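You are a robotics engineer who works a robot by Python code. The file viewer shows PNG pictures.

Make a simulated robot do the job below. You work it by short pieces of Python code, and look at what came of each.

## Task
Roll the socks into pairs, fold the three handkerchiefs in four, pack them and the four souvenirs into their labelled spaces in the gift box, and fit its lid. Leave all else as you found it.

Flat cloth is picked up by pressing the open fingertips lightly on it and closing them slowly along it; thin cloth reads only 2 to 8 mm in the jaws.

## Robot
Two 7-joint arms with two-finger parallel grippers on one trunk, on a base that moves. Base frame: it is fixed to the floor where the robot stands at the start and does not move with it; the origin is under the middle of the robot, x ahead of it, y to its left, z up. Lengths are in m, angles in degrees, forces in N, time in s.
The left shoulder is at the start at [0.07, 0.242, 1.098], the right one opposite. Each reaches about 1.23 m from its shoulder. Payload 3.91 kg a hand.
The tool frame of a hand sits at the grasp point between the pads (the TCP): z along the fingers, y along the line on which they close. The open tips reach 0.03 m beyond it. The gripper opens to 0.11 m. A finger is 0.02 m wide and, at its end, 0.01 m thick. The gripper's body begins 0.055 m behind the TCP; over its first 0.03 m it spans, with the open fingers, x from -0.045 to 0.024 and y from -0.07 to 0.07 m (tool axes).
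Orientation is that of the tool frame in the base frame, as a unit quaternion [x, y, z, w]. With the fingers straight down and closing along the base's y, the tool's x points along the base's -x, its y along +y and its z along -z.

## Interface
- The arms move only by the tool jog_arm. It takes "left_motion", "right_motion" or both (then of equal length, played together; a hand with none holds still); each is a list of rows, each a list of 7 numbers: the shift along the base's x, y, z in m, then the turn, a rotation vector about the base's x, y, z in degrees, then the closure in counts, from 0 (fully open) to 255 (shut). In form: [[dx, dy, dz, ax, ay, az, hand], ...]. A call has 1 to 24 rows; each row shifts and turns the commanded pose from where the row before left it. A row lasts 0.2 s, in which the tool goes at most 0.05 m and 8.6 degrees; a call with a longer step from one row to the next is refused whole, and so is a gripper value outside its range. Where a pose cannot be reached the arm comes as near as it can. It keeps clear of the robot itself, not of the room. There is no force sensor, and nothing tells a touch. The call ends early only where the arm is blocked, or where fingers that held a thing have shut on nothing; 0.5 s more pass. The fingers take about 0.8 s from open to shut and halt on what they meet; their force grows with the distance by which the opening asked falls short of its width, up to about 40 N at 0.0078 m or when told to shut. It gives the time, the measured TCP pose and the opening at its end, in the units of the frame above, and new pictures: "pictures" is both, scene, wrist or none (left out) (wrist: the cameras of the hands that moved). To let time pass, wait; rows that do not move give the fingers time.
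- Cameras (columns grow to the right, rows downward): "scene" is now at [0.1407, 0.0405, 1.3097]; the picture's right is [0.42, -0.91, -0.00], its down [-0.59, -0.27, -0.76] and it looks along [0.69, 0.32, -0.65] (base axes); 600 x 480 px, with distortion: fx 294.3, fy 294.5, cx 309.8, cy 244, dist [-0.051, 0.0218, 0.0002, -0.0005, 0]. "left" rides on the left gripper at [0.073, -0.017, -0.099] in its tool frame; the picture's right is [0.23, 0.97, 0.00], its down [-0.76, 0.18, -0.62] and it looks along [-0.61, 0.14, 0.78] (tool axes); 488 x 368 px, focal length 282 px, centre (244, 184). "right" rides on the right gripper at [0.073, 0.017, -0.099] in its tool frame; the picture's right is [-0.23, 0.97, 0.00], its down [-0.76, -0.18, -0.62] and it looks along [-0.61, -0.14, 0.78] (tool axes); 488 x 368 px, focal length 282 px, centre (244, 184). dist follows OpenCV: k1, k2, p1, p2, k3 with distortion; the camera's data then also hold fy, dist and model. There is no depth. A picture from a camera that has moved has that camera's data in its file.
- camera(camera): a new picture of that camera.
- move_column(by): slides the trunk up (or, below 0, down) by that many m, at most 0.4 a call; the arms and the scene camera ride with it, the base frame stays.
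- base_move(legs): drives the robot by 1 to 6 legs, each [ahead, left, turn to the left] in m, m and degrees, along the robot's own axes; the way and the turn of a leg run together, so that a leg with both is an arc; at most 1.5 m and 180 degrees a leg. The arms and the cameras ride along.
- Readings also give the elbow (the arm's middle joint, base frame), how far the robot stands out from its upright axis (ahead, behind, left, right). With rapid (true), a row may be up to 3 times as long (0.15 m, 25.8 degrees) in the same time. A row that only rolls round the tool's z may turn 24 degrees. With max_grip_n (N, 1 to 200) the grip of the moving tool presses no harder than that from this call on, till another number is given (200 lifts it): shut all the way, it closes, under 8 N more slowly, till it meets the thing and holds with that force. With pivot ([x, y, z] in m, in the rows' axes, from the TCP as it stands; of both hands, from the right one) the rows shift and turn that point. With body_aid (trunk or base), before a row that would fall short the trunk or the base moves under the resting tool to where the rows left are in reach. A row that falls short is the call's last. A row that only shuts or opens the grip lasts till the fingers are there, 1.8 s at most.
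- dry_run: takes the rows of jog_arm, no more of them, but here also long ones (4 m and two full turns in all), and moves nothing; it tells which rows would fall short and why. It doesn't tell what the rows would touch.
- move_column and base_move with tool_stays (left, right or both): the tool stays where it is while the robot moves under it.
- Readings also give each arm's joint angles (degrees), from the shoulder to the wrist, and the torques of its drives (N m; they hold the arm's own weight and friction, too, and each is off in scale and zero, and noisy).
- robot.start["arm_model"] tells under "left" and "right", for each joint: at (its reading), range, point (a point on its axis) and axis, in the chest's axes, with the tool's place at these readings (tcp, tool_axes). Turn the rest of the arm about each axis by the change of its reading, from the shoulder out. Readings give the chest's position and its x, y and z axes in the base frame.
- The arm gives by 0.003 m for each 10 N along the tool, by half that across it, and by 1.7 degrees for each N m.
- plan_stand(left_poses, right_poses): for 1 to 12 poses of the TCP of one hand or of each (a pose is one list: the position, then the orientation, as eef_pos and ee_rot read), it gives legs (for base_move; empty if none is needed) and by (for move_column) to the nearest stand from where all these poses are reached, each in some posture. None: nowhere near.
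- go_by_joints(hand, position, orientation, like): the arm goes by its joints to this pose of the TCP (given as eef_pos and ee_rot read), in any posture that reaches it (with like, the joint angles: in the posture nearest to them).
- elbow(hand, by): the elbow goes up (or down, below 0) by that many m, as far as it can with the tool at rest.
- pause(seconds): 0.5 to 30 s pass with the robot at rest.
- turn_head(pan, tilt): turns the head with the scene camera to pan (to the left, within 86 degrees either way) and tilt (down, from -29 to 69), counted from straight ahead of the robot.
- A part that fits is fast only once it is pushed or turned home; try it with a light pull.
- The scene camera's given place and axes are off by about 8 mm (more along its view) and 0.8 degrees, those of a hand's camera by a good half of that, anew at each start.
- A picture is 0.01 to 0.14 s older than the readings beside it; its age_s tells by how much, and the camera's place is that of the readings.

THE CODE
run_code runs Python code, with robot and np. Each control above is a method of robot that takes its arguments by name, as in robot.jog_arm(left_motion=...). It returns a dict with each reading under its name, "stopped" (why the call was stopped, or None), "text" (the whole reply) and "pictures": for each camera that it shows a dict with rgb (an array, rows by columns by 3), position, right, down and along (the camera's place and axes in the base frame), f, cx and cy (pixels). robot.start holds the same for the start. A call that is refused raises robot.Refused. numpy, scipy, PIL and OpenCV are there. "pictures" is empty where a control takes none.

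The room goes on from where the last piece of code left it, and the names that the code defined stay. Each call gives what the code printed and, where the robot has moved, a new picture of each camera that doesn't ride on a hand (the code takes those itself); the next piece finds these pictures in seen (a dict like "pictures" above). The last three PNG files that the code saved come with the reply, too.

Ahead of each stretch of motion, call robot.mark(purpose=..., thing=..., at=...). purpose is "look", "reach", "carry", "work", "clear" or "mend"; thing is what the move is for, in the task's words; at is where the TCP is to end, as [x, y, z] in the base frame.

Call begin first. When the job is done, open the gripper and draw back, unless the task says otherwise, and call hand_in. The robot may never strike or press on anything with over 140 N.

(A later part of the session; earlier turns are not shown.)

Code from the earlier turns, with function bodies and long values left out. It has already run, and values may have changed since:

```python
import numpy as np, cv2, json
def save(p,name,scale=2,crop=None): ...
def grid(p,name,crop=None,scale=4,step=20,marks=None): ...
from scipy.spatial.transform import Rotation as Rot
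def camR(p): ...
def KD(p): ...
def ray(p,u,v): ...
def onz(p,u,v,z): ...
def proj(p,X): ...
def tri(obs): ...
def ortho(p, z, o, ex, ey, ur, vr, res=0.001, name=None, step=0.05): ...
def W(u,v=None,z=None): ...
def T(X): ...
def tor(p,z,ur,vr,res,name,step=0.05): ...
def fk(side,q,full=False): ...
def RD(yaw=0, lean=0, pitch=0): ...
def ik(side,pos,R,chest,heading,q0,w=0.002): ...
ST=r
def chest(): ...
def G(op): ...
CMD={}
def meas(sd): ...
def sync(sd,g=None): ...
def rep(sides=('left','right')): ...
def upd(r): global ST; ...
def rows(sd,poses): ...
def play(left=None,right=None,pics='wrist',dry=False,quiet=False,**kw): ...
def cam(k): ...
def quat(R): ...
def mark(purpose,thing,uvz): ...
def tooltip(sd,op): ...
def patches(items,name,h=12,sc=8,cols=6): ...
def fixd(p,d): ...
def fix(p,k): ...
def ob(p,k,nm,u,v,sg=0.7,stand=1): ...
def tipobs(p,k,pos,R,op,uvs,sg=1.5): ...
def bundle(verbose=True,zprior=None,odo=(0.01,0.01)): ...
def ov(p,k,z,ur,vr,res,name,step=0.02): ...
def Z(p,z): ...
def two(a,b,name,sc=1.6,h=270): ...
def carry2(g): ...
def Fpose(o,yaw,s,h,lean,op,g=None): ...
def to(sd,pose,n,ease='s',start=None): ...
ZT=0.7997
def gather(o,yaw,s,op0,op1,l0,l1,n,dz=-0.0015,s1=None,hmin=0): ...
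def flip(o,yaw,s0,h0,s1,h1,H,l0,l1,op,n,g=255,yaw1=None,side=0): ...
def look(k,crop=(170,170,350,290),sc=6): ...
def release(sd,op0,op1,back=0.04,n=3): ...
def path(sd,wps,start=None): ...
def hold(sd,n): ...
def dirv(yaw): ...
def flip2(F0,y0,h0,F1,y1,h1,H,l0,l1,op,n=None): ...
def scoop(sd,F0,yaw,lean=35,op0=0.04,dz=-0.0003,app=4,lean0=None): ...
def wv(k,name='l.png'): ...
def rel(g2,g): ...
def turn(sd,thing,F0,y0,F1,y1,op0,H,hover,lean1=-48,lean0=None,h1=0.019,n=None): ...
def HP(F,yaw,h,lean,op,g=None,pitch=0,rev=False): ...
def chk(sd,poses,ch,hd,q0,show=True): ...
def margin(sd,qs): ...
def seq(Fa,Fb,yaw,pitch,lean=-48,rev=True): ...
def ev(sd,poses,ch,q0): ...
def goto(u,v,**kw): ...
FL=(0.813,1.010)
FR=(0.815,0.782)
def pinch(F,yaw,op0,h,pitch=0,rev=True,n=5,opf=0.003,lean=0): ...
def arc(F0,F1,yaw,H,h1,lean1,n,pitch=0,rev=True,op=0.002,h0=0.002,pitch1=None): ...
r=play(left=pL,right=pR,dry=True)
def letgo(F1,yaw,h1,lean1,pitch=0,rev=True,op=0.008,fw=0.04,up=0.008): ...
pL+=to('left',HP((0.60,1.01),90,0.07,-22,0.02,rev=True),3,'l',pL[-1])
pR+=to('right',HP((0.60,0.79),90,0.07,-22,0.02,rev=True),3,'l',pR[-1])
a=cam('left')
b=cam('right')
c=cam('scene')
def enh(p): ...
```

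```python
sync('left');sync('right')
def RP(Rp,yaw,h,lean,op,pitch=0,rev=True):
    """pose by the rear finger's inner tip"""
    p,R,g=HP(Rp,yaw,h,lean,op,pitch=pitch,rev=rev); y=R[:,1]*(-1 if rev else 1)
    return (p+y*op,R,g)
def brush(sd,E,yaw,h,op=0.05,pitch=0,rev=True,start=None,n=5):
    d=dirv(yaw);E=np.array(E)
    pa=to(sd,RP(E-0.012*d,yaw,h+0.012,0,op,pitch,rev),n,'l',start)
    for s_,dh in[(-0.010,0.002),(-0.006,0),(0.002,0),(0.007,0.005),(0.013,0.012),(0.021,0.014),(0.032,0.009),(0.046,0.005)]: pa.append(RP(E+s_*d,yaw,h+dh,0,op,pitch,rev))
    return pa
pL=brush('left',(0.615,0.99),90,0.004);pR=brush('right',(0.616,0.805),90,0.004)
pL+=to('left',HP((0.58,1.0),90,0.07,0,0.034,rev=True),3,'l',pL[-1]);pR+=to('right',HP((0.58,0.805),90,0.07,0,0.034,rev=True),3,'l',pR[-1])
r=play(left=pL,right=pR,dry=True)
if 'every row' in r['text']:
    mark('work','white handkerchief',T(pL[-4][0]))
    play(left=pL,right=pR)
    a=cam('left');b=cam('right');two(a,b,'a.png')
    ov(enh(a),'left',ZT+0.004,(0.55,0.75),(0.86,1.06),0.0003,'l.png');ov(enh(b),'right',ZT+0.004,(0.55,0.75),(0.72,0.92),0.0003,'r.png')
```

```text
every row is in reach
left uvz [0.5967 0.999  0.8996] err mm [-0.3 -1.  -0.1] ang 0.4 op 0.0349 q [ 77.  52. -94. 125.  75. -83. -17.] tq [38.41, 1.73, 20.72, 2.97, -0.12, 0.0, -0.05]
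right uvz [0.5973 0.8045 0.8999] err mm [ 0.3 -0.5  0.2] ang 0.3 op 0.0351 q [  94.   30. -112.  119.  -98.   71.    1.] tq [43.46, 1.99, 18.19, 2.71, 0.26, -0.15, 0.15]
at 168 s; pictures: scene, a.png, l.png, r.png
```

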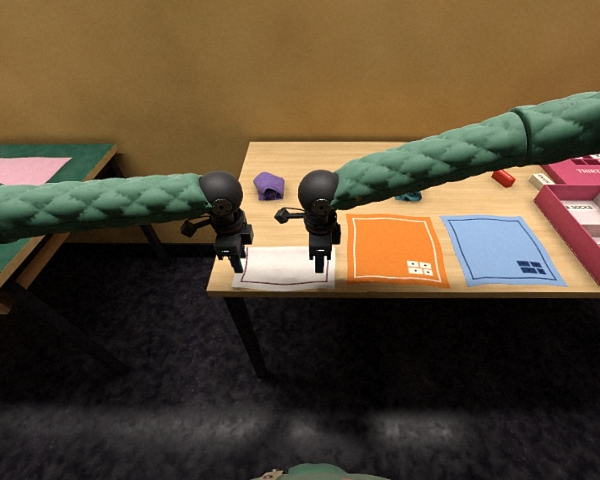

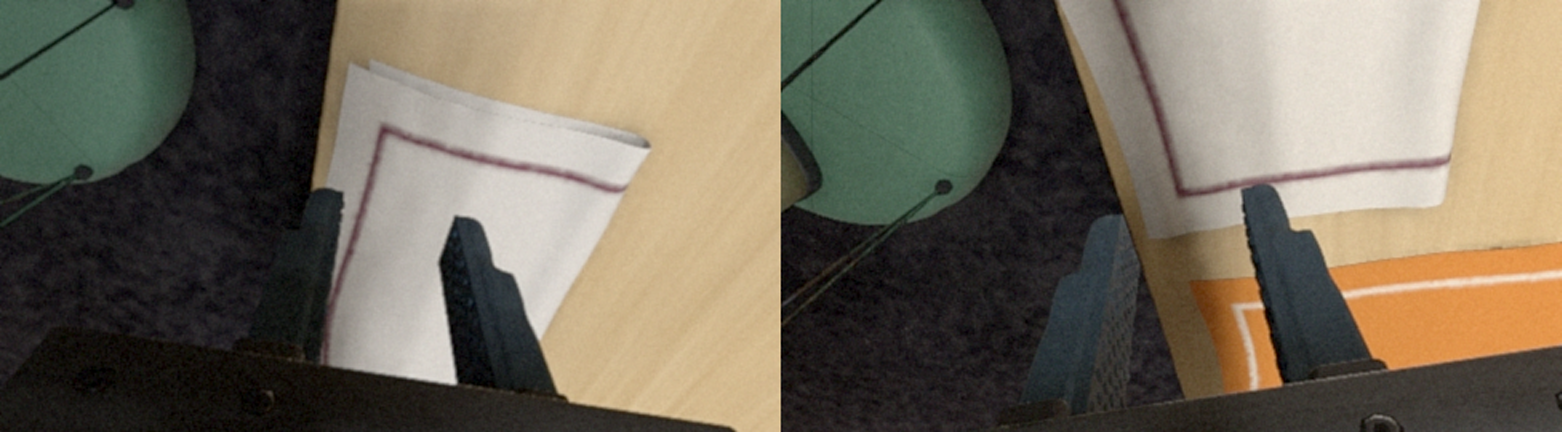

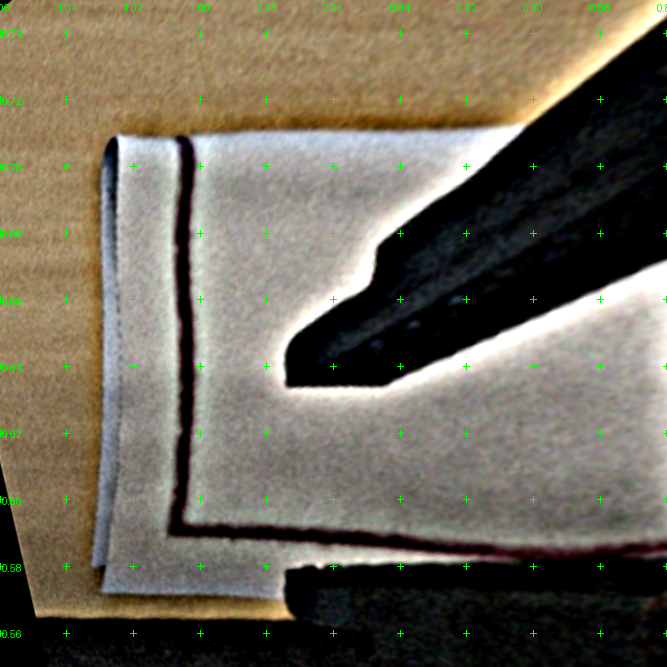

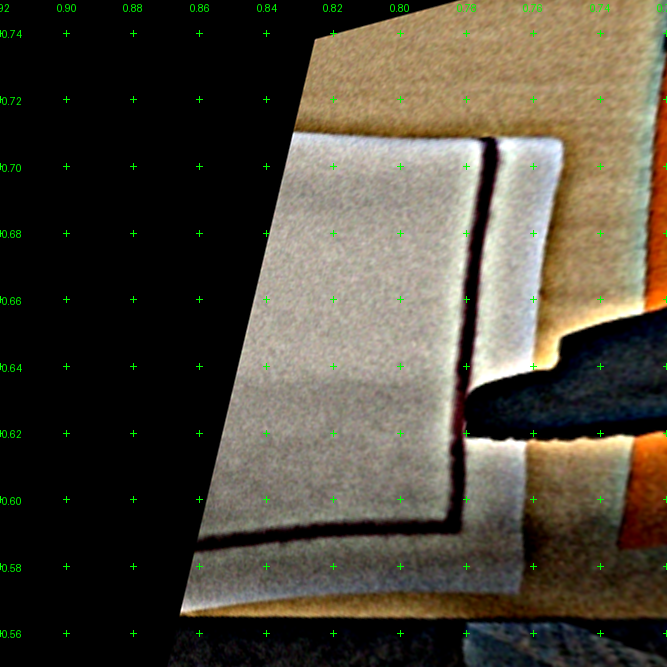

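```python
sync('left');sync('right')
PT=17; DH=0.01*np.sin(np.radians(PT))
def gat(F,yaw,op0,top,pitch,rev,dz=-0.0015,n=6,opf=0.004,dh=0):
    """rear tip on the table, front tip on the cloth (height top); returns start pose and closing poses"""
    def P(op,g=None):
        l=np.degrees(np.arcsin(min(top/(max(op,0.013)+0.01),0.35)))
        return HP(F,yaw,top+dz+dh,l,op,g,pitch,rev)
    e=P(opf,255)
    return P(op0),[P(op0+(0.013-op0)*i/n) for i in range(1,n+1)]+[e,e]
F2L=(0.689,0.988);F2R=(0.602,0.991)
sL,cL=gat(F2L,180,0.044,0.0032,PT,False,dh=DH); sR,cR=gat(F2R,180,0.044,0.0032,-PT,True,dh=DH)
def up(P,dz): return (P[0]+[0,0,dz],P[1],P[2])
pL=to('left',up(sL,0.035),13); pR=hold('right',2)+to('right',up(sR,0.035),13)
r=play(left=pL,right=pR,dry=True)
# smallest distance between the two hands on the way (body corners, camera, wrist ball)
def cloud(P,sd):
    p,R,g=P; sy=-0.017 if sd=='left' else 0.017
    pts=[(x,y,z,0.003) for x in np.linspace(-.045,.024,4) for y in np.linspace(-.07,.07,7) for z in(-.055,-.085,-.11)]+[(0.073,sy,-0.105,0.027),(0,0,-0.19,0.06),(0,0,-0.135,0.042),(0,0,0.02,0.025),(0,0,-0.02,0.03)]
    pts=np.array(pts); return p+pts[:,:3]@R.T,pts[:,3]
def gap(pL,pR):
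    n=max(len(pL),len(pR)); pL=pL+[pL[-1]]*(n-len(pL));pR=pR+[pR[-1]]*(n-len(pR)); out=[]
    for A,B in zip(pL,pR):
        a,ra=cloud(A,'left');b,rb=cloud(B,'right'); out.append((np.linalg.norm(a[:,None]-b[None],axis=2)-ra[:,None]-rb[None]).min())
    return np.round(out,3)
print(gap(pL,pR))
```

```text
every row is in reach
[0.048 0.049 0.041 0.034 0.03  0.029 0.015 0.01  0.002 0.002 0.005 0.008 0.017 0.03  0.037 0.041]
at 168 s; pictures: scene
```

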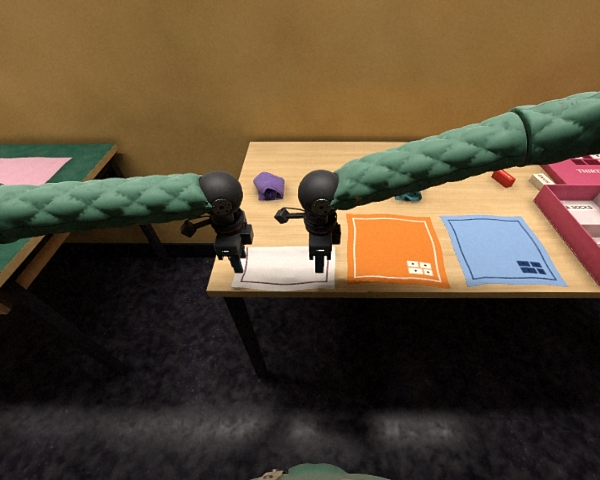

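```python
def blend(sd,goal,n,tp,tr,start=None,bow=(0,0,0)):
    """n rows to goal; position runs over rows tp=(a,b), rotation over tr=(a,b), both eased"""
    p0,R0,g0=start or CMD[sd]; rv=Rot.from_matrix(goal[1]@R0.T).as_rotvec(); out=[]
    def e(i,ab):
        t=np.clip((i-ab[0])/(ab[1]-ab[0]),0,1); return 0.6*t+0.4*t*t*(3-2*t)
    for i in range(1,n+1):
        a=e(i,tp); out.append((p0+(goal[0]-p0)*a+W(bow)*np.sin(np.pi*a),Rot.from_rotvec(rv*e(i,tr)).as_matrix()@R0,int(round(g0+(goal[2]-g0)*i/n))))
    return out
pL=blend('left',up(sL,0.035),15,(0,10),(0,14)); pR=blend('right',up(sR,0.035),15,(6,15),(0,14),bow=(-0.02,0,0))
print(gap(pL,pR))
mark('reach','white handkerchief',T(sL[0]))
if gap(pL,pR).min()>0.025:
    play(left=pL,right=pR)
    a=cam('left');b=cam('right');two(a,b,'a.png')
    ov(enh(a),'left',ZT+0.003,(0.55,0.75),(0.88,1.08),0.0003,'l.png');ov(enh(b),'right',ZT+0.003,(0.55,0.75),(0.88,1.08),0.0003,'r.png')
```

```text
[0.047 0.048 0.054 0.066 0.082 0.084 0.079 0.07  0.058 0.053 0.045 0.043 0.044 0.047 0.041]
left uvz [0.6978 1.012  0.867 ] err mm [0.4 0.2 0.3] ang 0.4 op 0.044 q [  77.   46.  -94.  103.   94.  -86. -123.] tq [45.89, 1.95, 22.56, 2.02, 0.27, 0.02, -0.05]
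right uvz [0.5938 1.0144 0.8663] err mm [ 0.2 -0.3 -0.4] ang 0.1 op 0.0441 q [  97.    1. -118.  107. -108.   70.  -68.] tq [44.14, 4.08, 17.98, 0.97, 0.03, -0.12, 0.23]
at 172 s; pictures: scene, a.png, l.png, r.png
```

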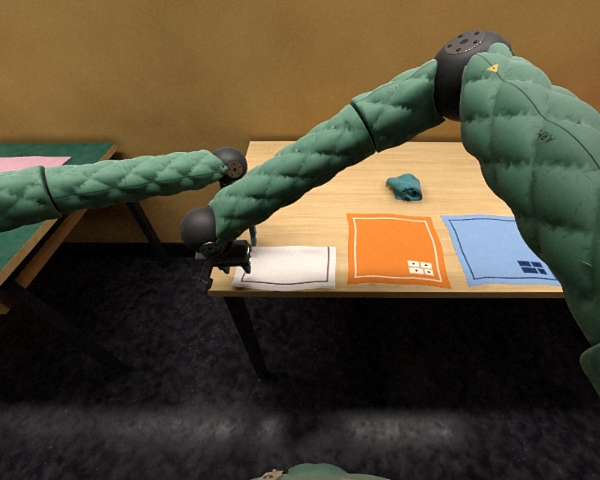

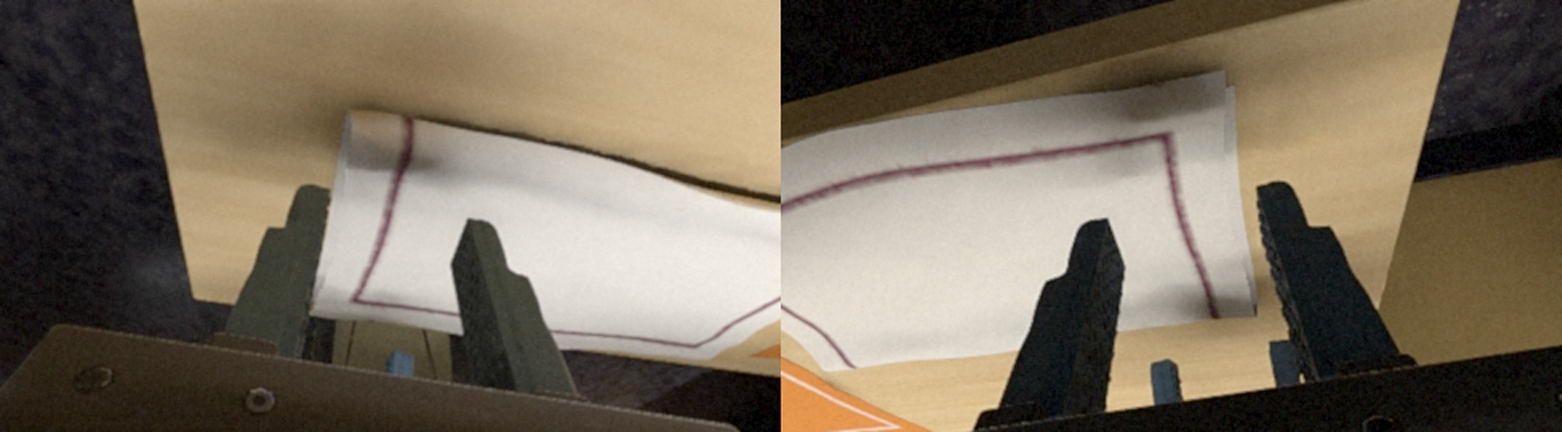

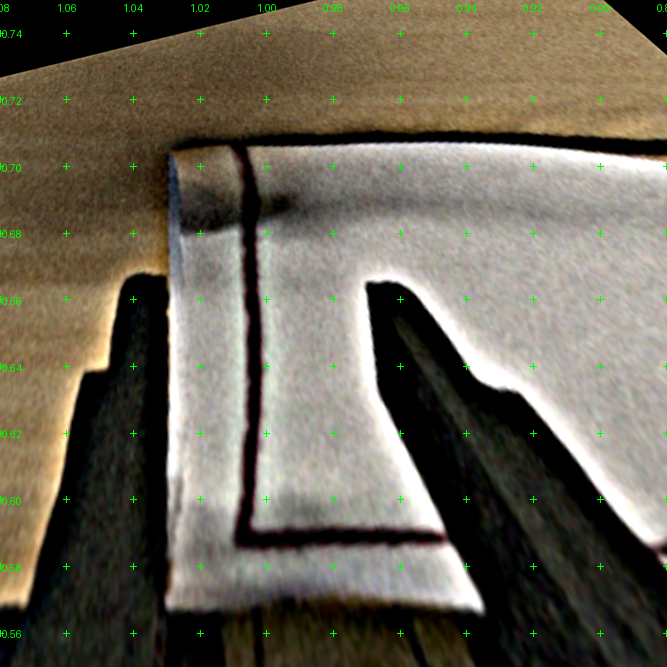

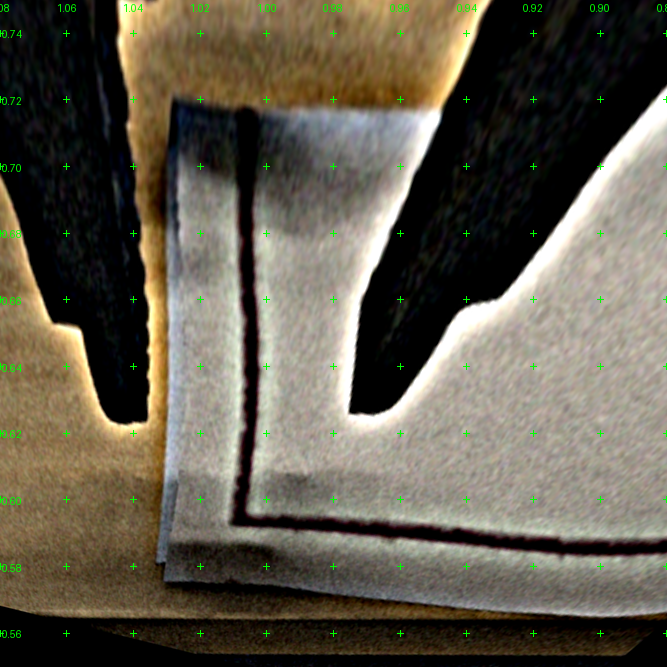

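```python
play(left=to('left',sL,4,'o'),right=to('right',sR,4,'o'),pics=None)
mark('work','white handkerchief',T(cL[-1][0]))
play(left=cL,right=cR)
a=cam('left');b=cam('right');two(a,b,'a.png')
```

```text
left uvz [0.6977 1.0121 0.8331] err mm [0.4 0.3 1.4] ang 0.4 op 0.044 q [  76.   45.  -95.  101.   92.  -84. -124.] tq [44.13, 1.34, 20.08, 1.67, -0.08, 0.24, -0.1]
right uvz [0.594  1.0147 0.833 ] err mm [ 0.4 -0.   1.3] ang 0.1 op 0.044 q [  94.    1. -120.  105. -111.   69.  -67.] tq [41.36, 2.94, 14.62, 2.16, 0.46, -0.33, 0.27]
left uvz [0.6984 0.9942 0.8333] err mm [0.8 0.  0.8] ang 0.2 op 0.0129 q [  74.   45.  -93.  101.   94.  -81. -124.] tq [43.19, 0.74, 19.64, 2.41, 0.02, 0.08, -0.08]
right uvz [0.5934 0.9973 0.833 ] err mm [-0.   0.2  0.5] ang 0.3 op 0.0097 q [  95.    0. -121.  106. -109.   72.  -68.] tq [44.07, 4.97, 15.47, 1.28, 0.4, 0.31, 0.35]
at 175 s; pictures: scene, a.png
```

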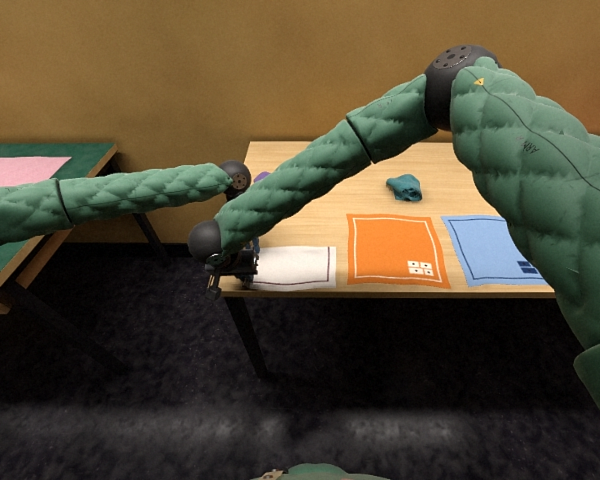

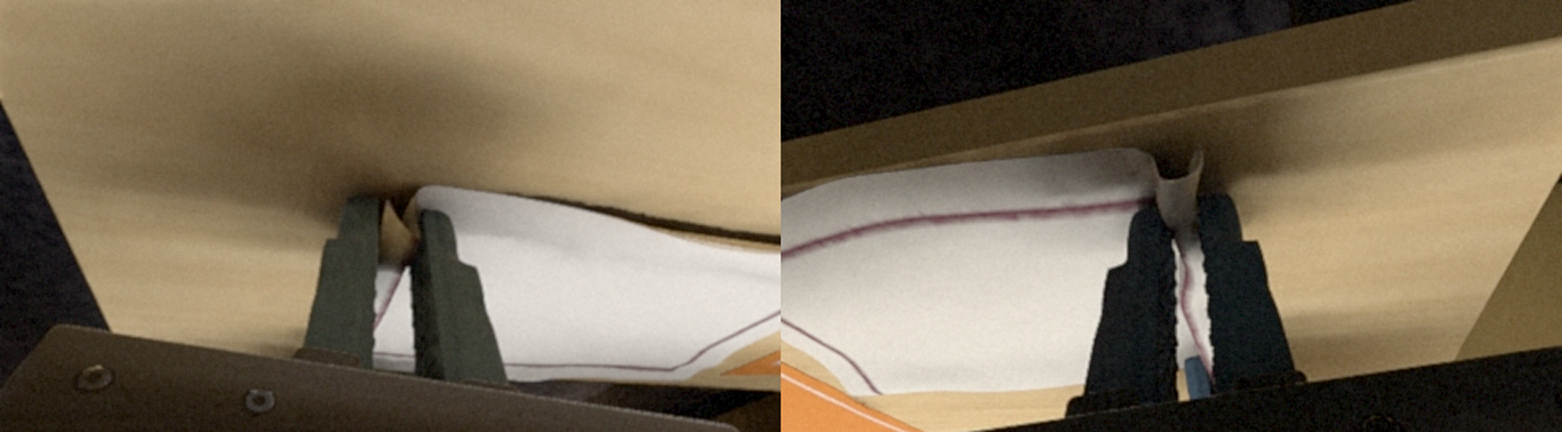

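```python
play(left=hold('left',2),right=hold('right',2))
a=cam('left');b=cam('right');two(a,b,'a.png')
```

```text
left uvz [0.6985 0.9941 0.8328] err mm [ 0.9 -0.1  0.3] ang 0.3 op 0.0027 q [  74.   45.  -93.  101.   94.  -81. -124.] tq [43.98, 2.01, 21.09, 2.28, 0.18, 0.06, -0.08]
right uvz [0.5935 0.9971 0.833 ] err mm [ 0.1 -0.1  0.5] ang 0.2 op 0.0095 q [  95.    0. -121.  106. -108.   72.  -68.] tq [44.57, 3.94, 15.91, 0.37, 0.27, 0.13, 0.25]
at 176 s; pictures: scene, a.png
```

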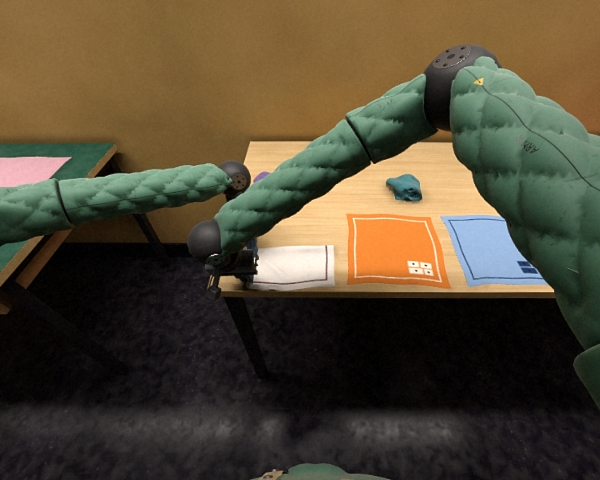

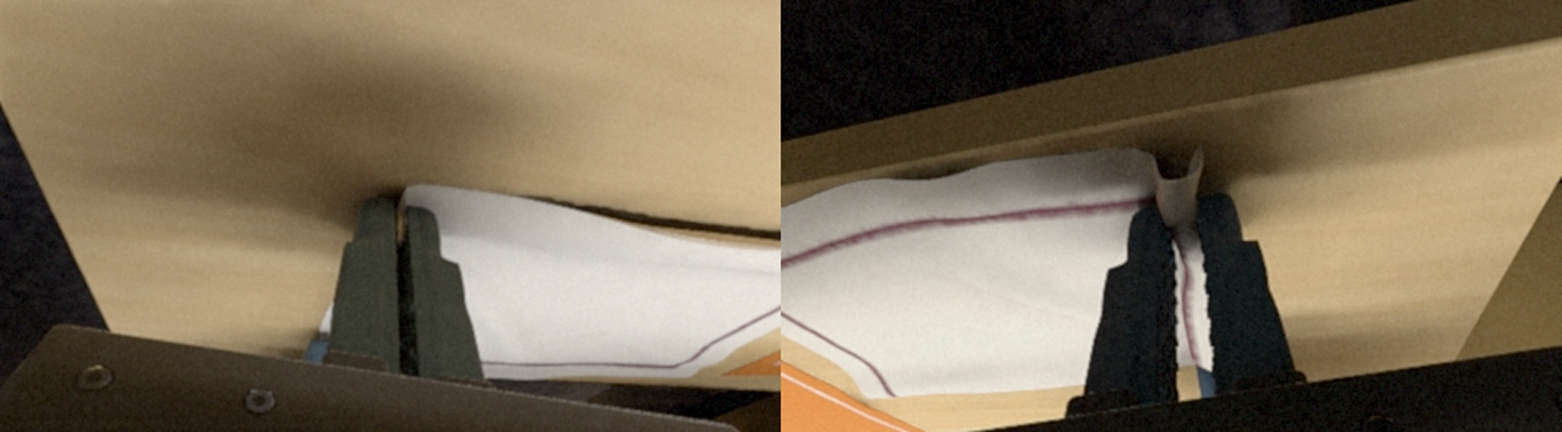

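```python
c=cam('scene'); ov(c,'scene',ZT+0.003,(0.54,0.76),(0.70,1.0),0.0004,'b.png')
def arc2(F0,F1,yaw,H,h0,h1,l0,l1,n,pitch,rev,op=0.003):
    F0=np.array(F0);F1=np.array(F1);out=[]
    for i in range(1,n+1):
        t=i/n; t=0.6*t+0.4*t*t*(3-2*t); a=np.pi*t
        out.append(HP(F0+(F1-F0)*(1-np.cos(a))/2,yaw,h0+(h1-h0)*t+H*np.sin(a),l0+(l1-l0)*t,op,255,pitch,rev))
    return out
pL=arc2(F2L,(0.689,0.803),180,0.08,0.005,0.013,8,-20,13,PT,False,0.004); pR=arc2(F2R,(0.605,0.812),180,0.08,0.005,0.013,8,-20,13,-PT,True,0.004)
mark('work','white handkerchief',T(pL[-1][0]))
play(left=pL[:3],right=pR[:3])
a=cam('left');b=cam('right');two(a,b,'a.png')
```

```text
left uvz [0.6982 0.9739 0.8807] err mm [ 0.5 -1.   0.4] ang 0.1 op 0.0029 q [  78.   42.  -94.  103.   94.  -87. -120.] tq [47.24, 1.3, 22.77, 1.68, 0.27, -0.08, -0.09]
right uvz [0.594  0.9773 0.8801] err mm [ 0.5 -1.1 -0.2] ang 0.3 op 0.0095 q [  98.    6. -118.  111. -110.   70.  -68.] tq [43.75, 3.78, 18.07, 0.41, 0.09, -0.05, 0.23]
at 177 s; pictures: scene, b.png, a.png
```

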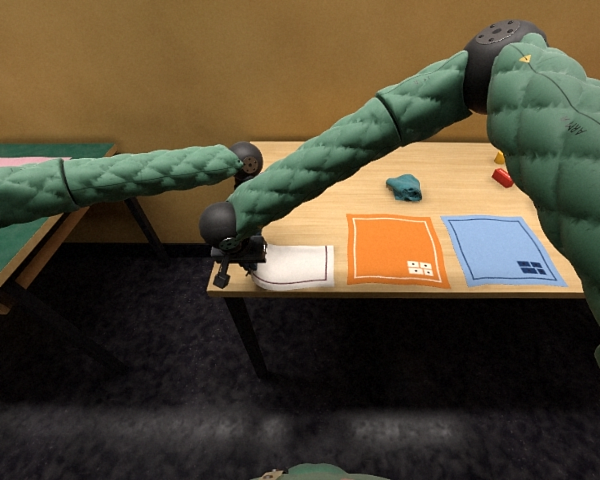

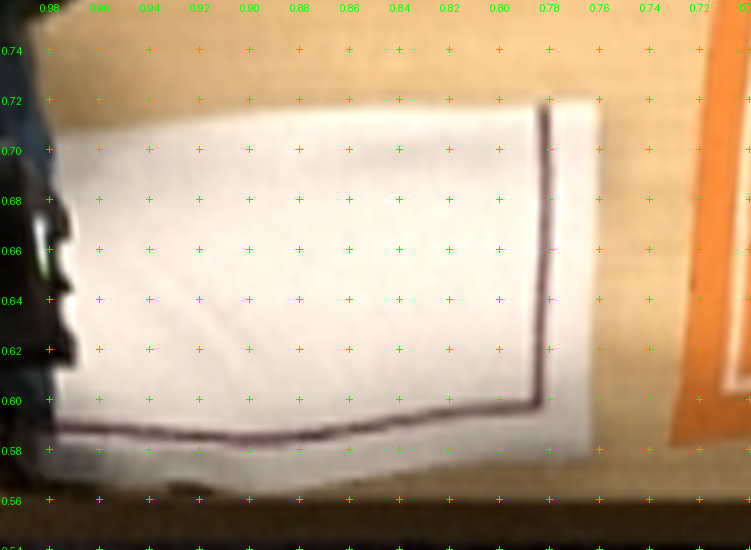

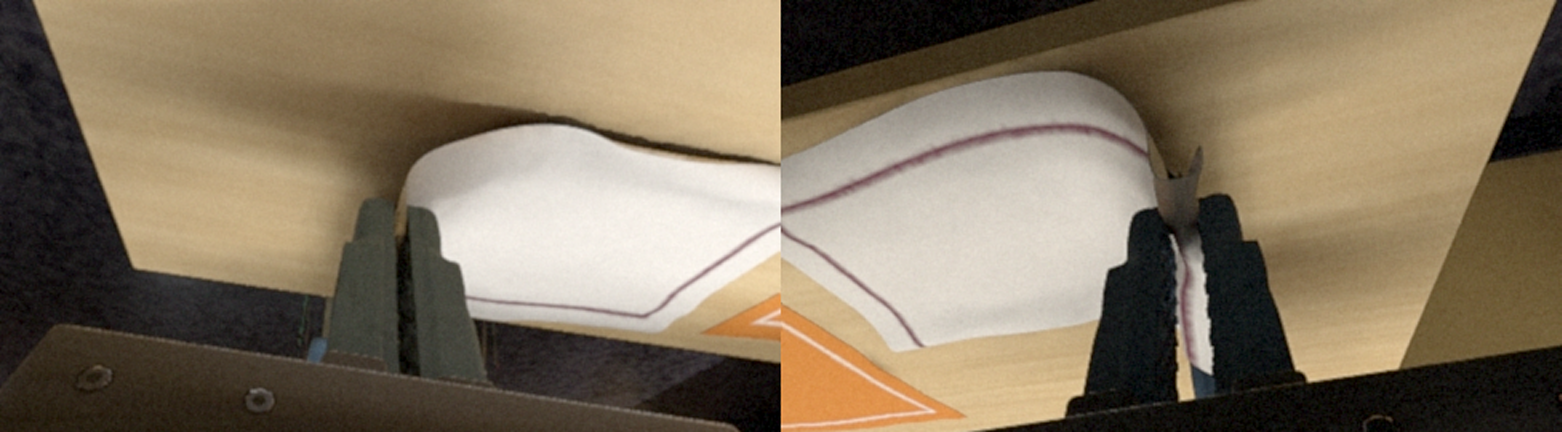

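```python
F3L=(0.696,0.806);F3R=(0.608,0.809)
pL=arc2(F2L,F3L,180,0.08,0.005,0.013,8,-20,13,PT,False,0.004)[3:]; pR=arc2(F2R,F3R,180,0.08,0.005,0.013,8,-20,13,-PT,True,0.004)[3:]
r=play(left=pL,right=pR,dry=True)
if 'every row' in r['text']:
    play(left=pL,right=pR)
    a=cam('left');b=cam('right');two(a,b,'r.png')
    d=dirv(180)
    def opn(sd,F,pitch,rev,h=0.014):
        F=np.array(F); return [RP(F-d*(0.005+0.002*i),180,h,-20+5*i,0.008+0.009*i,pitch,rev) for i in range(1,5)]
    mark('clear','white handkerchief',T(opn('left',F3L,PT,False)[-1][0]))
    play(left=opn('left',F3L,PT,False),right=opn('right',F3R,-PT,True))
    a=cam('left');b=cam('right');two(a,b,'a.png')
    ov(enh(b),'right',ZT+0.007,(0.55,0.75),(0.72,0.92),0.0003,'l.png')
```

```text
every row is in reach
left uvz [0.7053 0.7981 0.8404] err mm [0.9 0.5 0.1] ang 0.4 op 0.0029 q [  80.   18. -102.   90.   90.  -99. -110.] tq [53.63, -2.1, 22.23, 0.94, -0.01, -0.29, -0.04]
right uvz [0.6002 0.8008 0.8396] err mm [ 0.6  0.2 -0.7] ang 0.3 op 0.0097 q [  92.   34. -122.  124. -132.   47.  -74.] tq [39.72, 1.8, 16.41, 4.26, 0.19, -0.52, 0.2]
left uvz [0.7053 0.798  0.8416] err mm [ 0.5  1.  -0.8] ang 0.3 op 0.044 q [  76.   25.  -95.   94.   92.  -86. -111.] tq [51.74, -1.11, 22.7, 2.18, 0.24, 0.02, -0.1]
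right uvz [0.5996 0.801  0.8419] err mm [ 0.4  1.  -0.5] ang 0.2 op 0.0435 q [  97.   24. -125.  122. -122.   64.  -71.] tq [42.46, 3.36, 16.23, 2.67, 0.17, -0.15, 0.16]
at 182 s; pictures: scene, r.png, a.png, l.png
```

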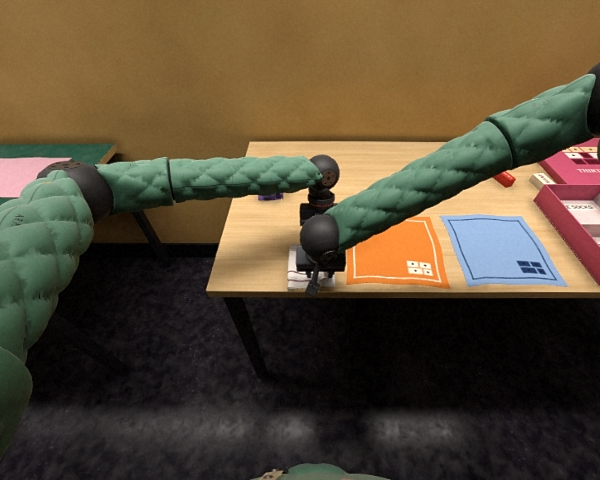

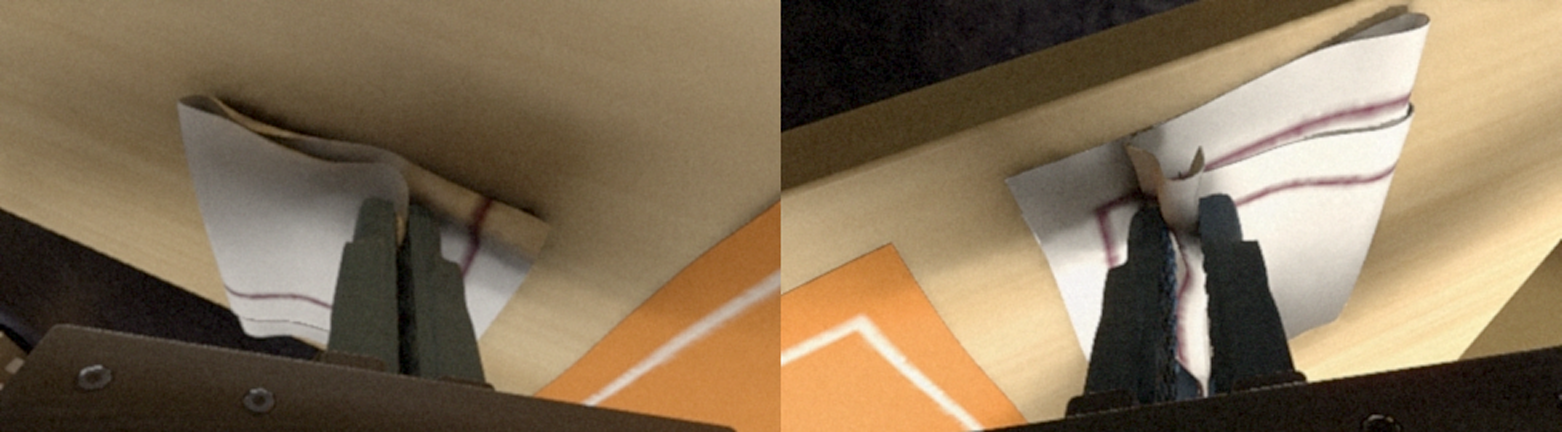

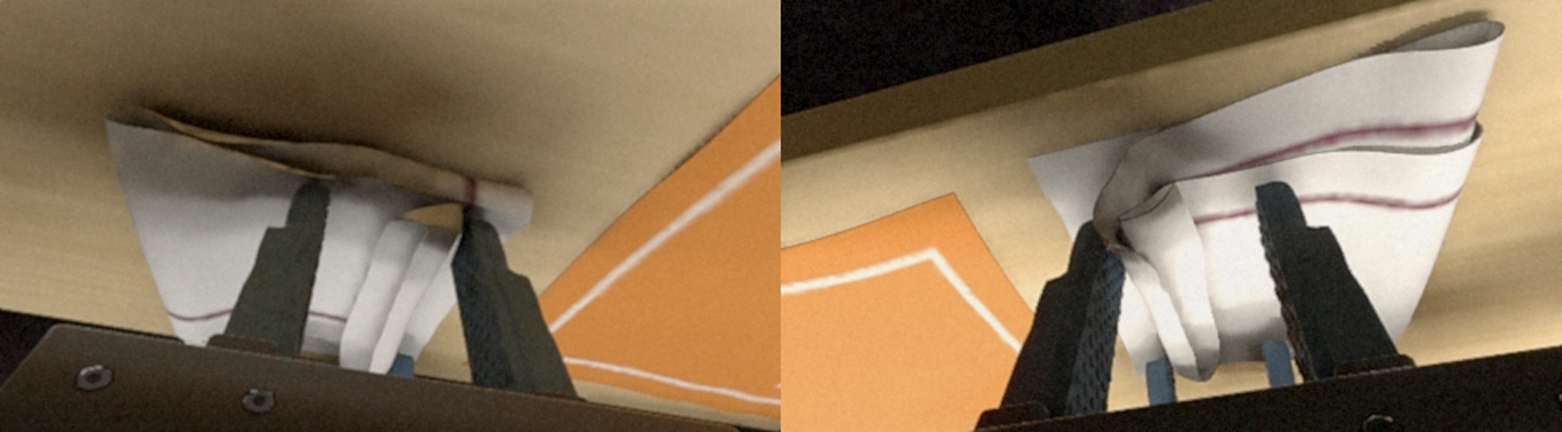

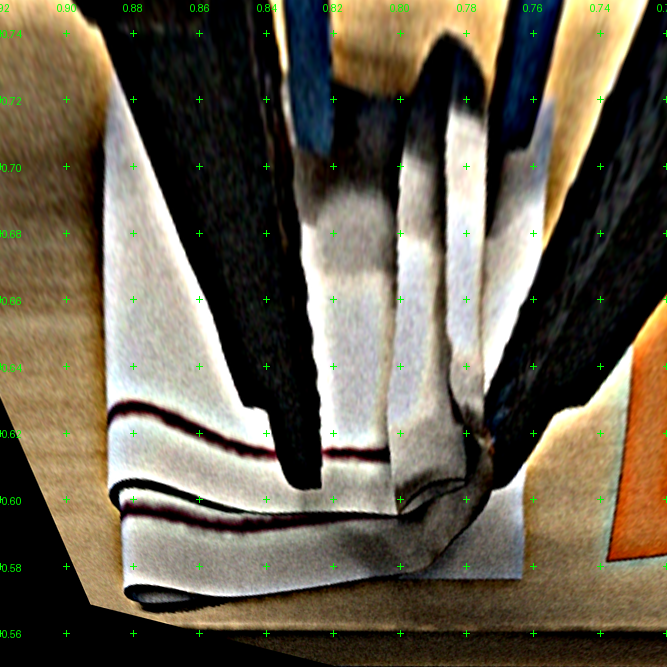

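```python
def brush2(E,yaw,h,pitch,rev,op=0.06):
    d=dirv(yaw);E=np.array(E)
    return [RP(E+s_*d,yaw,h+dh,0,op,pitch,rev) for s_,dh in[(-0.012,0.001),(-0.006,0),(0.002,0),(0.008,0.005),(0.015,0.012),(0.024,0.014),(0.036,0.009),(0.050,0.004),(0.06,0.012)]]
pL=brush2((0.692,0.803),180,0.011,PT,False);pR=brush2((0.612,0.803),180,0.011,-PT,True)
pL+=to('left',up(RP((0.72,0.77),180,0.011,0,0.05,PT,False),0.07),3,'l',pL[-1]);pR+=to('right',up(RP((0.60,0.75),180,0.011,0,0.05,-PT,True),0.07),3,'l',pR[-1])
mark('work','white handkerchief',T(pL[-4][0]))
play(left=pL,right=pR)
a=cam('left');b=cam('right');two(a,b,'a.png')
ov(enh(b),'right',ZT+0.007,(0.55,0.75),(0.72,0.92),0.0003,'l.png')
```

```text
left uvz [0.7291 0.7447 0.9084] err mm [ 0.3 -0.3 -1. ] ang 0.3 op 0.05 q [  80.   20.  -92.   90.   96.  -90. -110.] tq [54.62, -2.14, 23.54, 1.61, 0.36, -0.05, -0.03]
right uvz [0.592  0.7246 0.9081] err mm [ 0.8 -0.4 -1.3] ang 0.3 op 0.0496 q [ 101.   36. -123.  130. -119.   66.  -78.] tq [39.87, 0.1, 16.07, 3.38, 0.17, -0.04, 0.27]
at 185 s; pictures: scene, a.png, l.png
```

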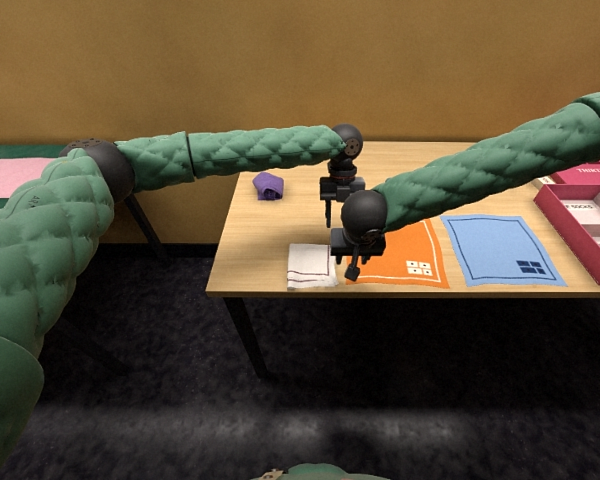

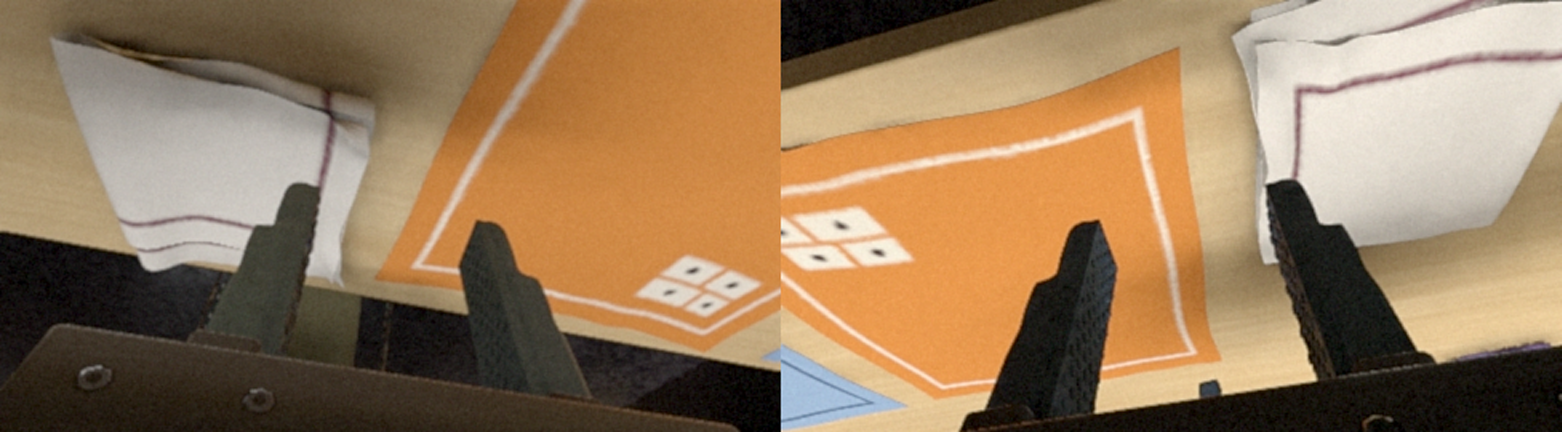

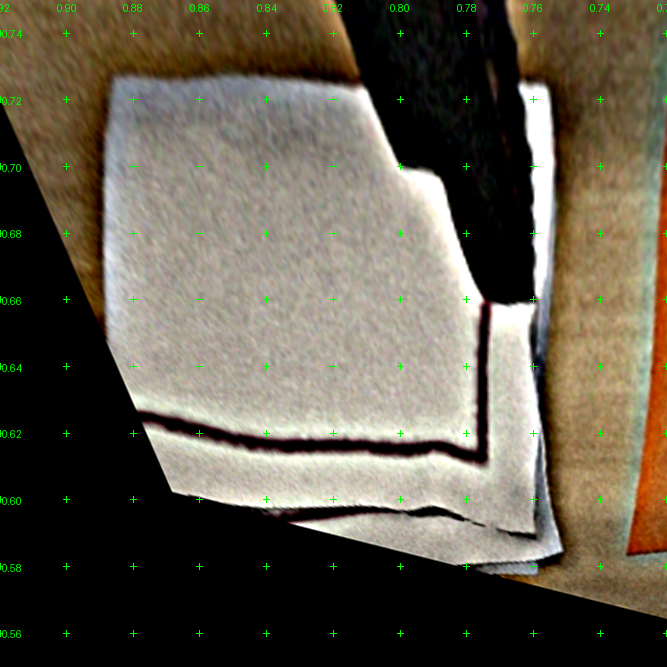

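```python
def f1pts(NL,NR,FR,FL):
    NL,NR,FR,FL=map(np.array,(NL,NR,FR,FL)); d=(NL+NR-FL-FR); d/=np.linalg.norm(d); yaw=np.degrees(np.arctan2(-d[0],d[1])); s_=np.array([d[1],-d[0]]) # s_: to the left
    return yaw,FL+0.037*d-0.021*s_,FR+0.037*d+0.021*s_,NL-0.050*d-0.021*s_,NR-0.050*d+0.021*s_
yw,FL,FR,GL,GR=f1pts((0.585,0.730),(0.571,0.462),(0.842,0.443),(0.856,0.712)); print(yw,FL,FR,GL,GR)
mark('reach','orange handkerchief',(*FL,0.87))
goto(-0.005,0.50,tool_stays='left'); rep()
pL=blend('left',HP(FL,yw,0.04,0,0.034,rev=True),13,(0,13),(0,13)); pR=blend('right',HP(FR,yw,0.04,0,0.034,rev=True),14,(0,14),(0,14))
print(gap(pL,pR))
play(left=pL,right=pR); sync('left');sync('right')
a=cam('left');b=cam('right')
ov(a,'left',ZT+0.001,(0.78,0.90),(0.64,0.76),0.0003,'l.png');ov(b,'right',ZT+0.001,(0.78,0.90),(0.40,0.52),0.0003,'r.png')
```

```text
86.09472343868744 [0.8177 0.6936] [0.8065 0.4665] [0.6335 0.7056] [0.6223 0.4795]
base [-0.0089  0.5024  0.    ] 17.0
left uvz [0.7295 0.7452 0.9086] err mm [0. 0. 0.] ang 0.0 op 0.05 q [  80.   47.  -93.  100.   94.  -91. -128.] tq [46.35, 1.5, 23.09, 1.34, 0.15, -0.1, -0.09]
right uvz [0.5915 0.4163 0.9087] err mm [0. 0. 0.] ang 0.0 op 0.0496 q [ 102.   36. -123.  130. -119.   66.  -78.] tq [39.0, -0.02, 15.78, 2.73, 0.05, -0.13, 0.41]
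[0.194 0.187 0.18  0.174 0.166 0.155 0.146 0.141 0.131 0.112 0.097 0.087 0.08  0.079]
left uvz [0.8348 0.691  0.8701] err mm [ 0.2 -1.4  0.4] ang 0.4 op 0.034 q [ 79.  39. -92.  91.  81. -80. -42.] tq [51.56, 0.93, 23.24, 1.47, -0.08, -0.01, -0.04]
right uvz [0.8232 0.4631 0.87  ] err mm [-0.3 -2.2  0.3] ang 0.2 op 0.0356 q [  90.   26. -109.   89.  -91.   71.  -23.] tq [51.76, 3.02, 19.39, 1.3, 0.25, -0.29, 0.13]
at 196 s; pictures: scene, l.png, r.png
```

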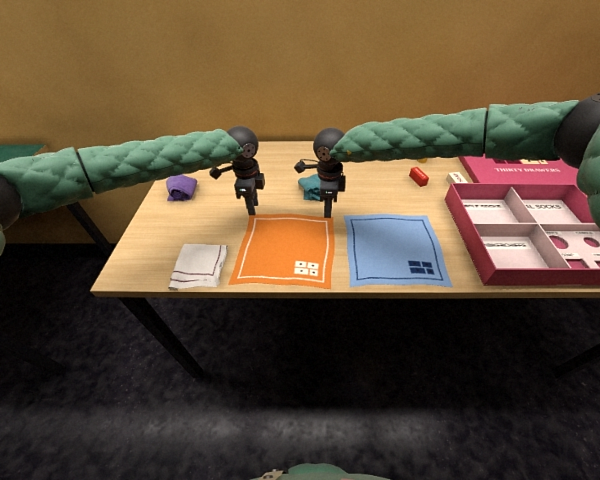

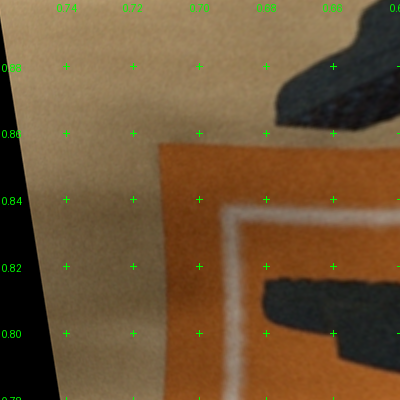

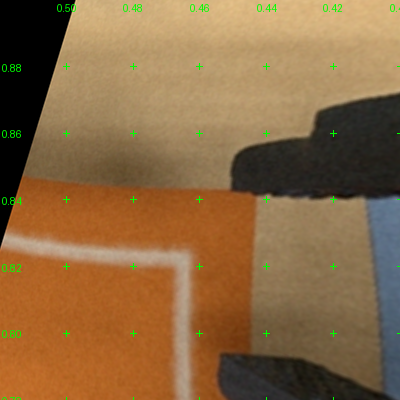

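```python
def opn(F,yaw,pitch,rev,h,l=-20):
    F=np.array(F); d=dirv(yaw); return [RP(F-d*(0.004+0.002*i),yaw,h,l*(1-i/4),0.006+0.011*i,pitch,rev) for i in range(1,5)]
def fold1(thing,yw,FL,FR,GL,GR):
    mark('reach',thing,(*FL,0.83))
    play(left=to('left',HP(FL,yw,-0.0005,0,0.034,rev=True),3,'o'),right=to('right',HP(FR,yw,-0.0005,0,0.034,rev=True),3,'o'),pics=None)
    mark('work',thing,(*GL,0.84))
    play(left=pinch(FL,yw,0.034,-0.0005),right=pinch(FR,yw,0.034,-0.0005))
    if min(ST['left_opening'],ST['right_opening'])<0.001: print('empty?'); two(cam('left'),cam('right'),'a.png'); return False
    pL=arc2(FL,GL,yw,0.078,0.002,0.007,0,-20,12,0,True,0.002)+opn(GL,yw,0,True,0.008); pR=arc2(FR,GR,yw,0.078,0.002,0.007,0,-20,12,0,True,0.002)+opn(GR,yw,0,True,0.008)
    r=play(left=pL,right=pR,dry=True)
    if 'every row' not in r['text']: return False
    play(left=pL,right=pR); two(cam('left'),cam('right'),'a.png'); return True
fold1('orange handkerchief',yw,FL,FR,GL,GR)
```

```text
left uvz [0.8353 0.6927 0.8314] err mm [0.7 0.3 2.2] ang 0.4 op 0.034 q [ 77.  38. -94.  89.  79. -78. -42.] tq [47.8, 1.64, 19.65, 1.07, -0.2, 0.09, -0.07]
right uvz [0.8242 0.4651 0.8313] err mm [ 0.7 -0.2  2.1] ang 0.1 op 0.0342 q [  87.   25. -109.   87.  -92.   69.  -23.] tq [48.96, 2.69, 16.86, 1.37, 0.34, -0.32, 0.33]
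left uvz [0.8199 0.6934 0.8315] err mm [ 0.8 -0.1  2.3] ang 0.4 op 0.002 q [ 76.  40. -94.  92.  78. -78. -40.] tq [45.24, 1.38, 18.79, 1.62, 0.24, -0.13, -0.08]
right uvz [0.8085 0.4661 0.8313] err mm [ 0.5 -0.3  2.1] ang 0.4 op 0.002 q [  87.   25. -110.   89.  -93.   69.  -21.] tq [48.09, 3.09, 17.46, 1.68, 0.41, -0.08, 0.05]
every row is in reach
left uvz [0.6214 0.7068 0.8378] err mm [0.9 0.3 0.1] ang 0.5 op 0.0496 q [ 75.  52. -97. 119.  72. -78. -24.] tq [38.8, 2.81, 20.98, 3.74, 0.02, 0.1, -0.09]
right uvz [0.6103 0.4805 0.8382] err mm [0.9 0.1 0.5] ang 0.5 op 0.0497 q [  89.   30. -114.  115. -102.   68.    2.] tq [43.4, 3.12, 17.54, 4.41, 0.35, -0.09, 0.25]
at 204 s; pictures: scene, a.png
```

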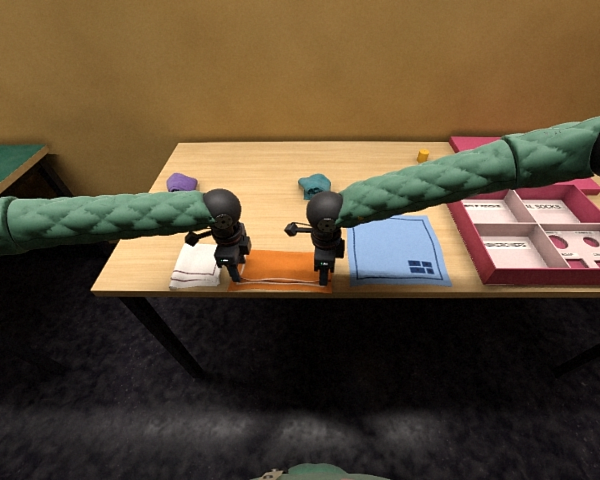

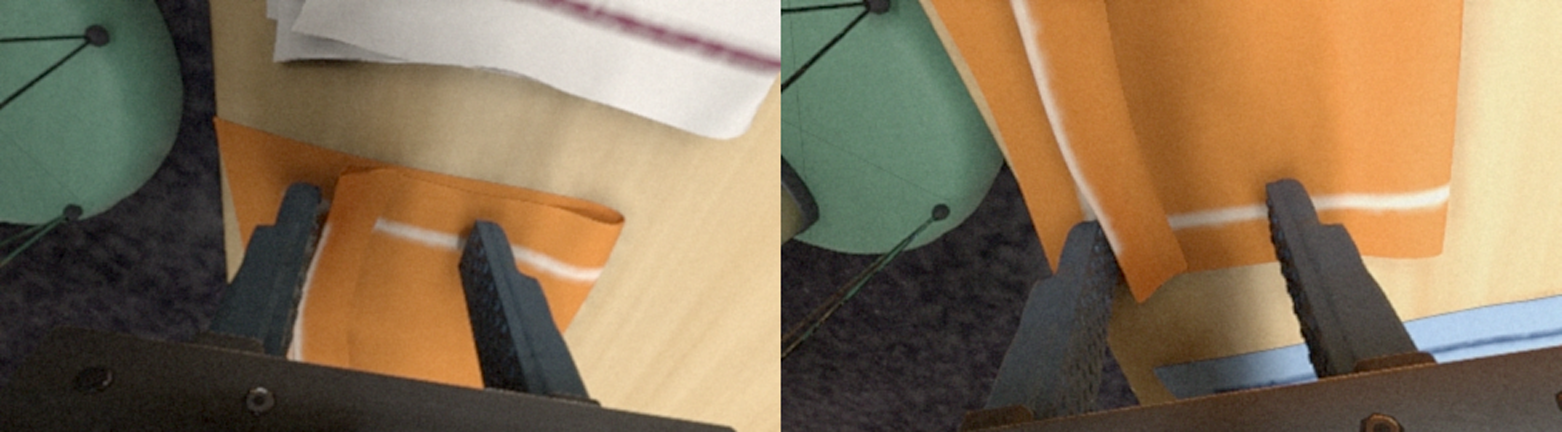

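```python
def brush3(G_,yaw,h,pitch,rev,e=0.014,op=0.05):
    d=dirv(yaw);E=np.array(G_)+e*d
    return [RP(E+s_*d,yaw,h+dh,0,op,pitch,rev) for s_,dh in[(-0.014,0.0005),(-0.006,0),(0.002,0),(0.008,0.005),(0.014,0.012),(0.022,0.014),(0.033,0.009),(0.046,0.005)]]
def f2pts(NLc,FLc,NRc,FRc):
    NLc,FLc,NRc,FRc=map(np.array,(NLc,FLc,NRc,FRc)); d=(NRc+FRc-NLc-FLc); d/=np.linalg.norm(d); yaw=np.degrees(np.arctan2(-d[0],d[1]))%360; f=np.array([-d[1],d[0]])
    return yaw,FLc+0.041*d-0.021*f,NLc+0.041*d+0.022*f,FRc-0.049*d-0.021*f,NRc-0.049*d+0.022*f
def tofold2(pL,pR,y2,F2L,F2R):
    sL,cL=gat(F2L,y2,0.044,0.0032,PT,False,dh=DH); sR,cR=gat(F2R,y2,0.044,0.0032,-PT,True,dh=DH)
    pL=pL+[up(pL[-1],0.03)]; pR=pR+[up(pR[-1],0.03)]
    pL=pL+blend('left',up(sL,0.035),15,(0,10),(0,14),pL[-1],bow=(0,0,0.01)); pR=pR+blend('right',up(sR,0.035),15,(6,15),(0,14),pR[-1],bow=(-0.02,0,0.01))
    return pL,pR
y2,F2L,F2R,G2L,G2R=f2pts((0.585,0.730),(0.718,0.719),(0.571,0.462),(0.705,0.448)); print(y2,F2L,F2R,G2L,G2R)
pL,pR=tofold2(brush3(GL,yw,0.004,0,True),brush3(GR,yw,0.004,0,True),y2,F2L,F2R); print(gap(pL,pR))
mark('work','orange handkerchief',T(pL[7][0]))
play(left=pL[:9],right=pR[:9]); two(cam('left'),cam('right'),'a.png')
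```

```text
177.13229304543916 [0.695  0.6791] [0.6049 0.688 ] [0.6865 0.498 ] [0.5954 0.5098]
[0.078 0.078 0.078 0.078 0.078 0.078 0.078 0.078 0.078 0.078 0.078 0.084 0.096 0.114 0.121 0.118 0.103 0.091 0.084 0.071 0.062 0.057 0.055 0.045]
left uvz [0.5492 0.7117 0.8693] err mm [0.6 0.2 0.6] ang 0.3 op 0.0496 q [ 75.  56. -97. 129.  71. -80. -18.] tq [34.79, 2.68, 19.13, 3.4, 0.1, 0.07, -0.1]
right uvz [0.537  0.4849 0.8698] err mm [-0.5 -0.4  1.1] ang 0.4 op 0.0497 q [  90.   31. -113.  125. -104.   71.   11.] tq [40.57, 2.44, 16.62, 3.69, 0.2, -0.24, 0.18]
at 207 s; pictures: scene, a.png
```

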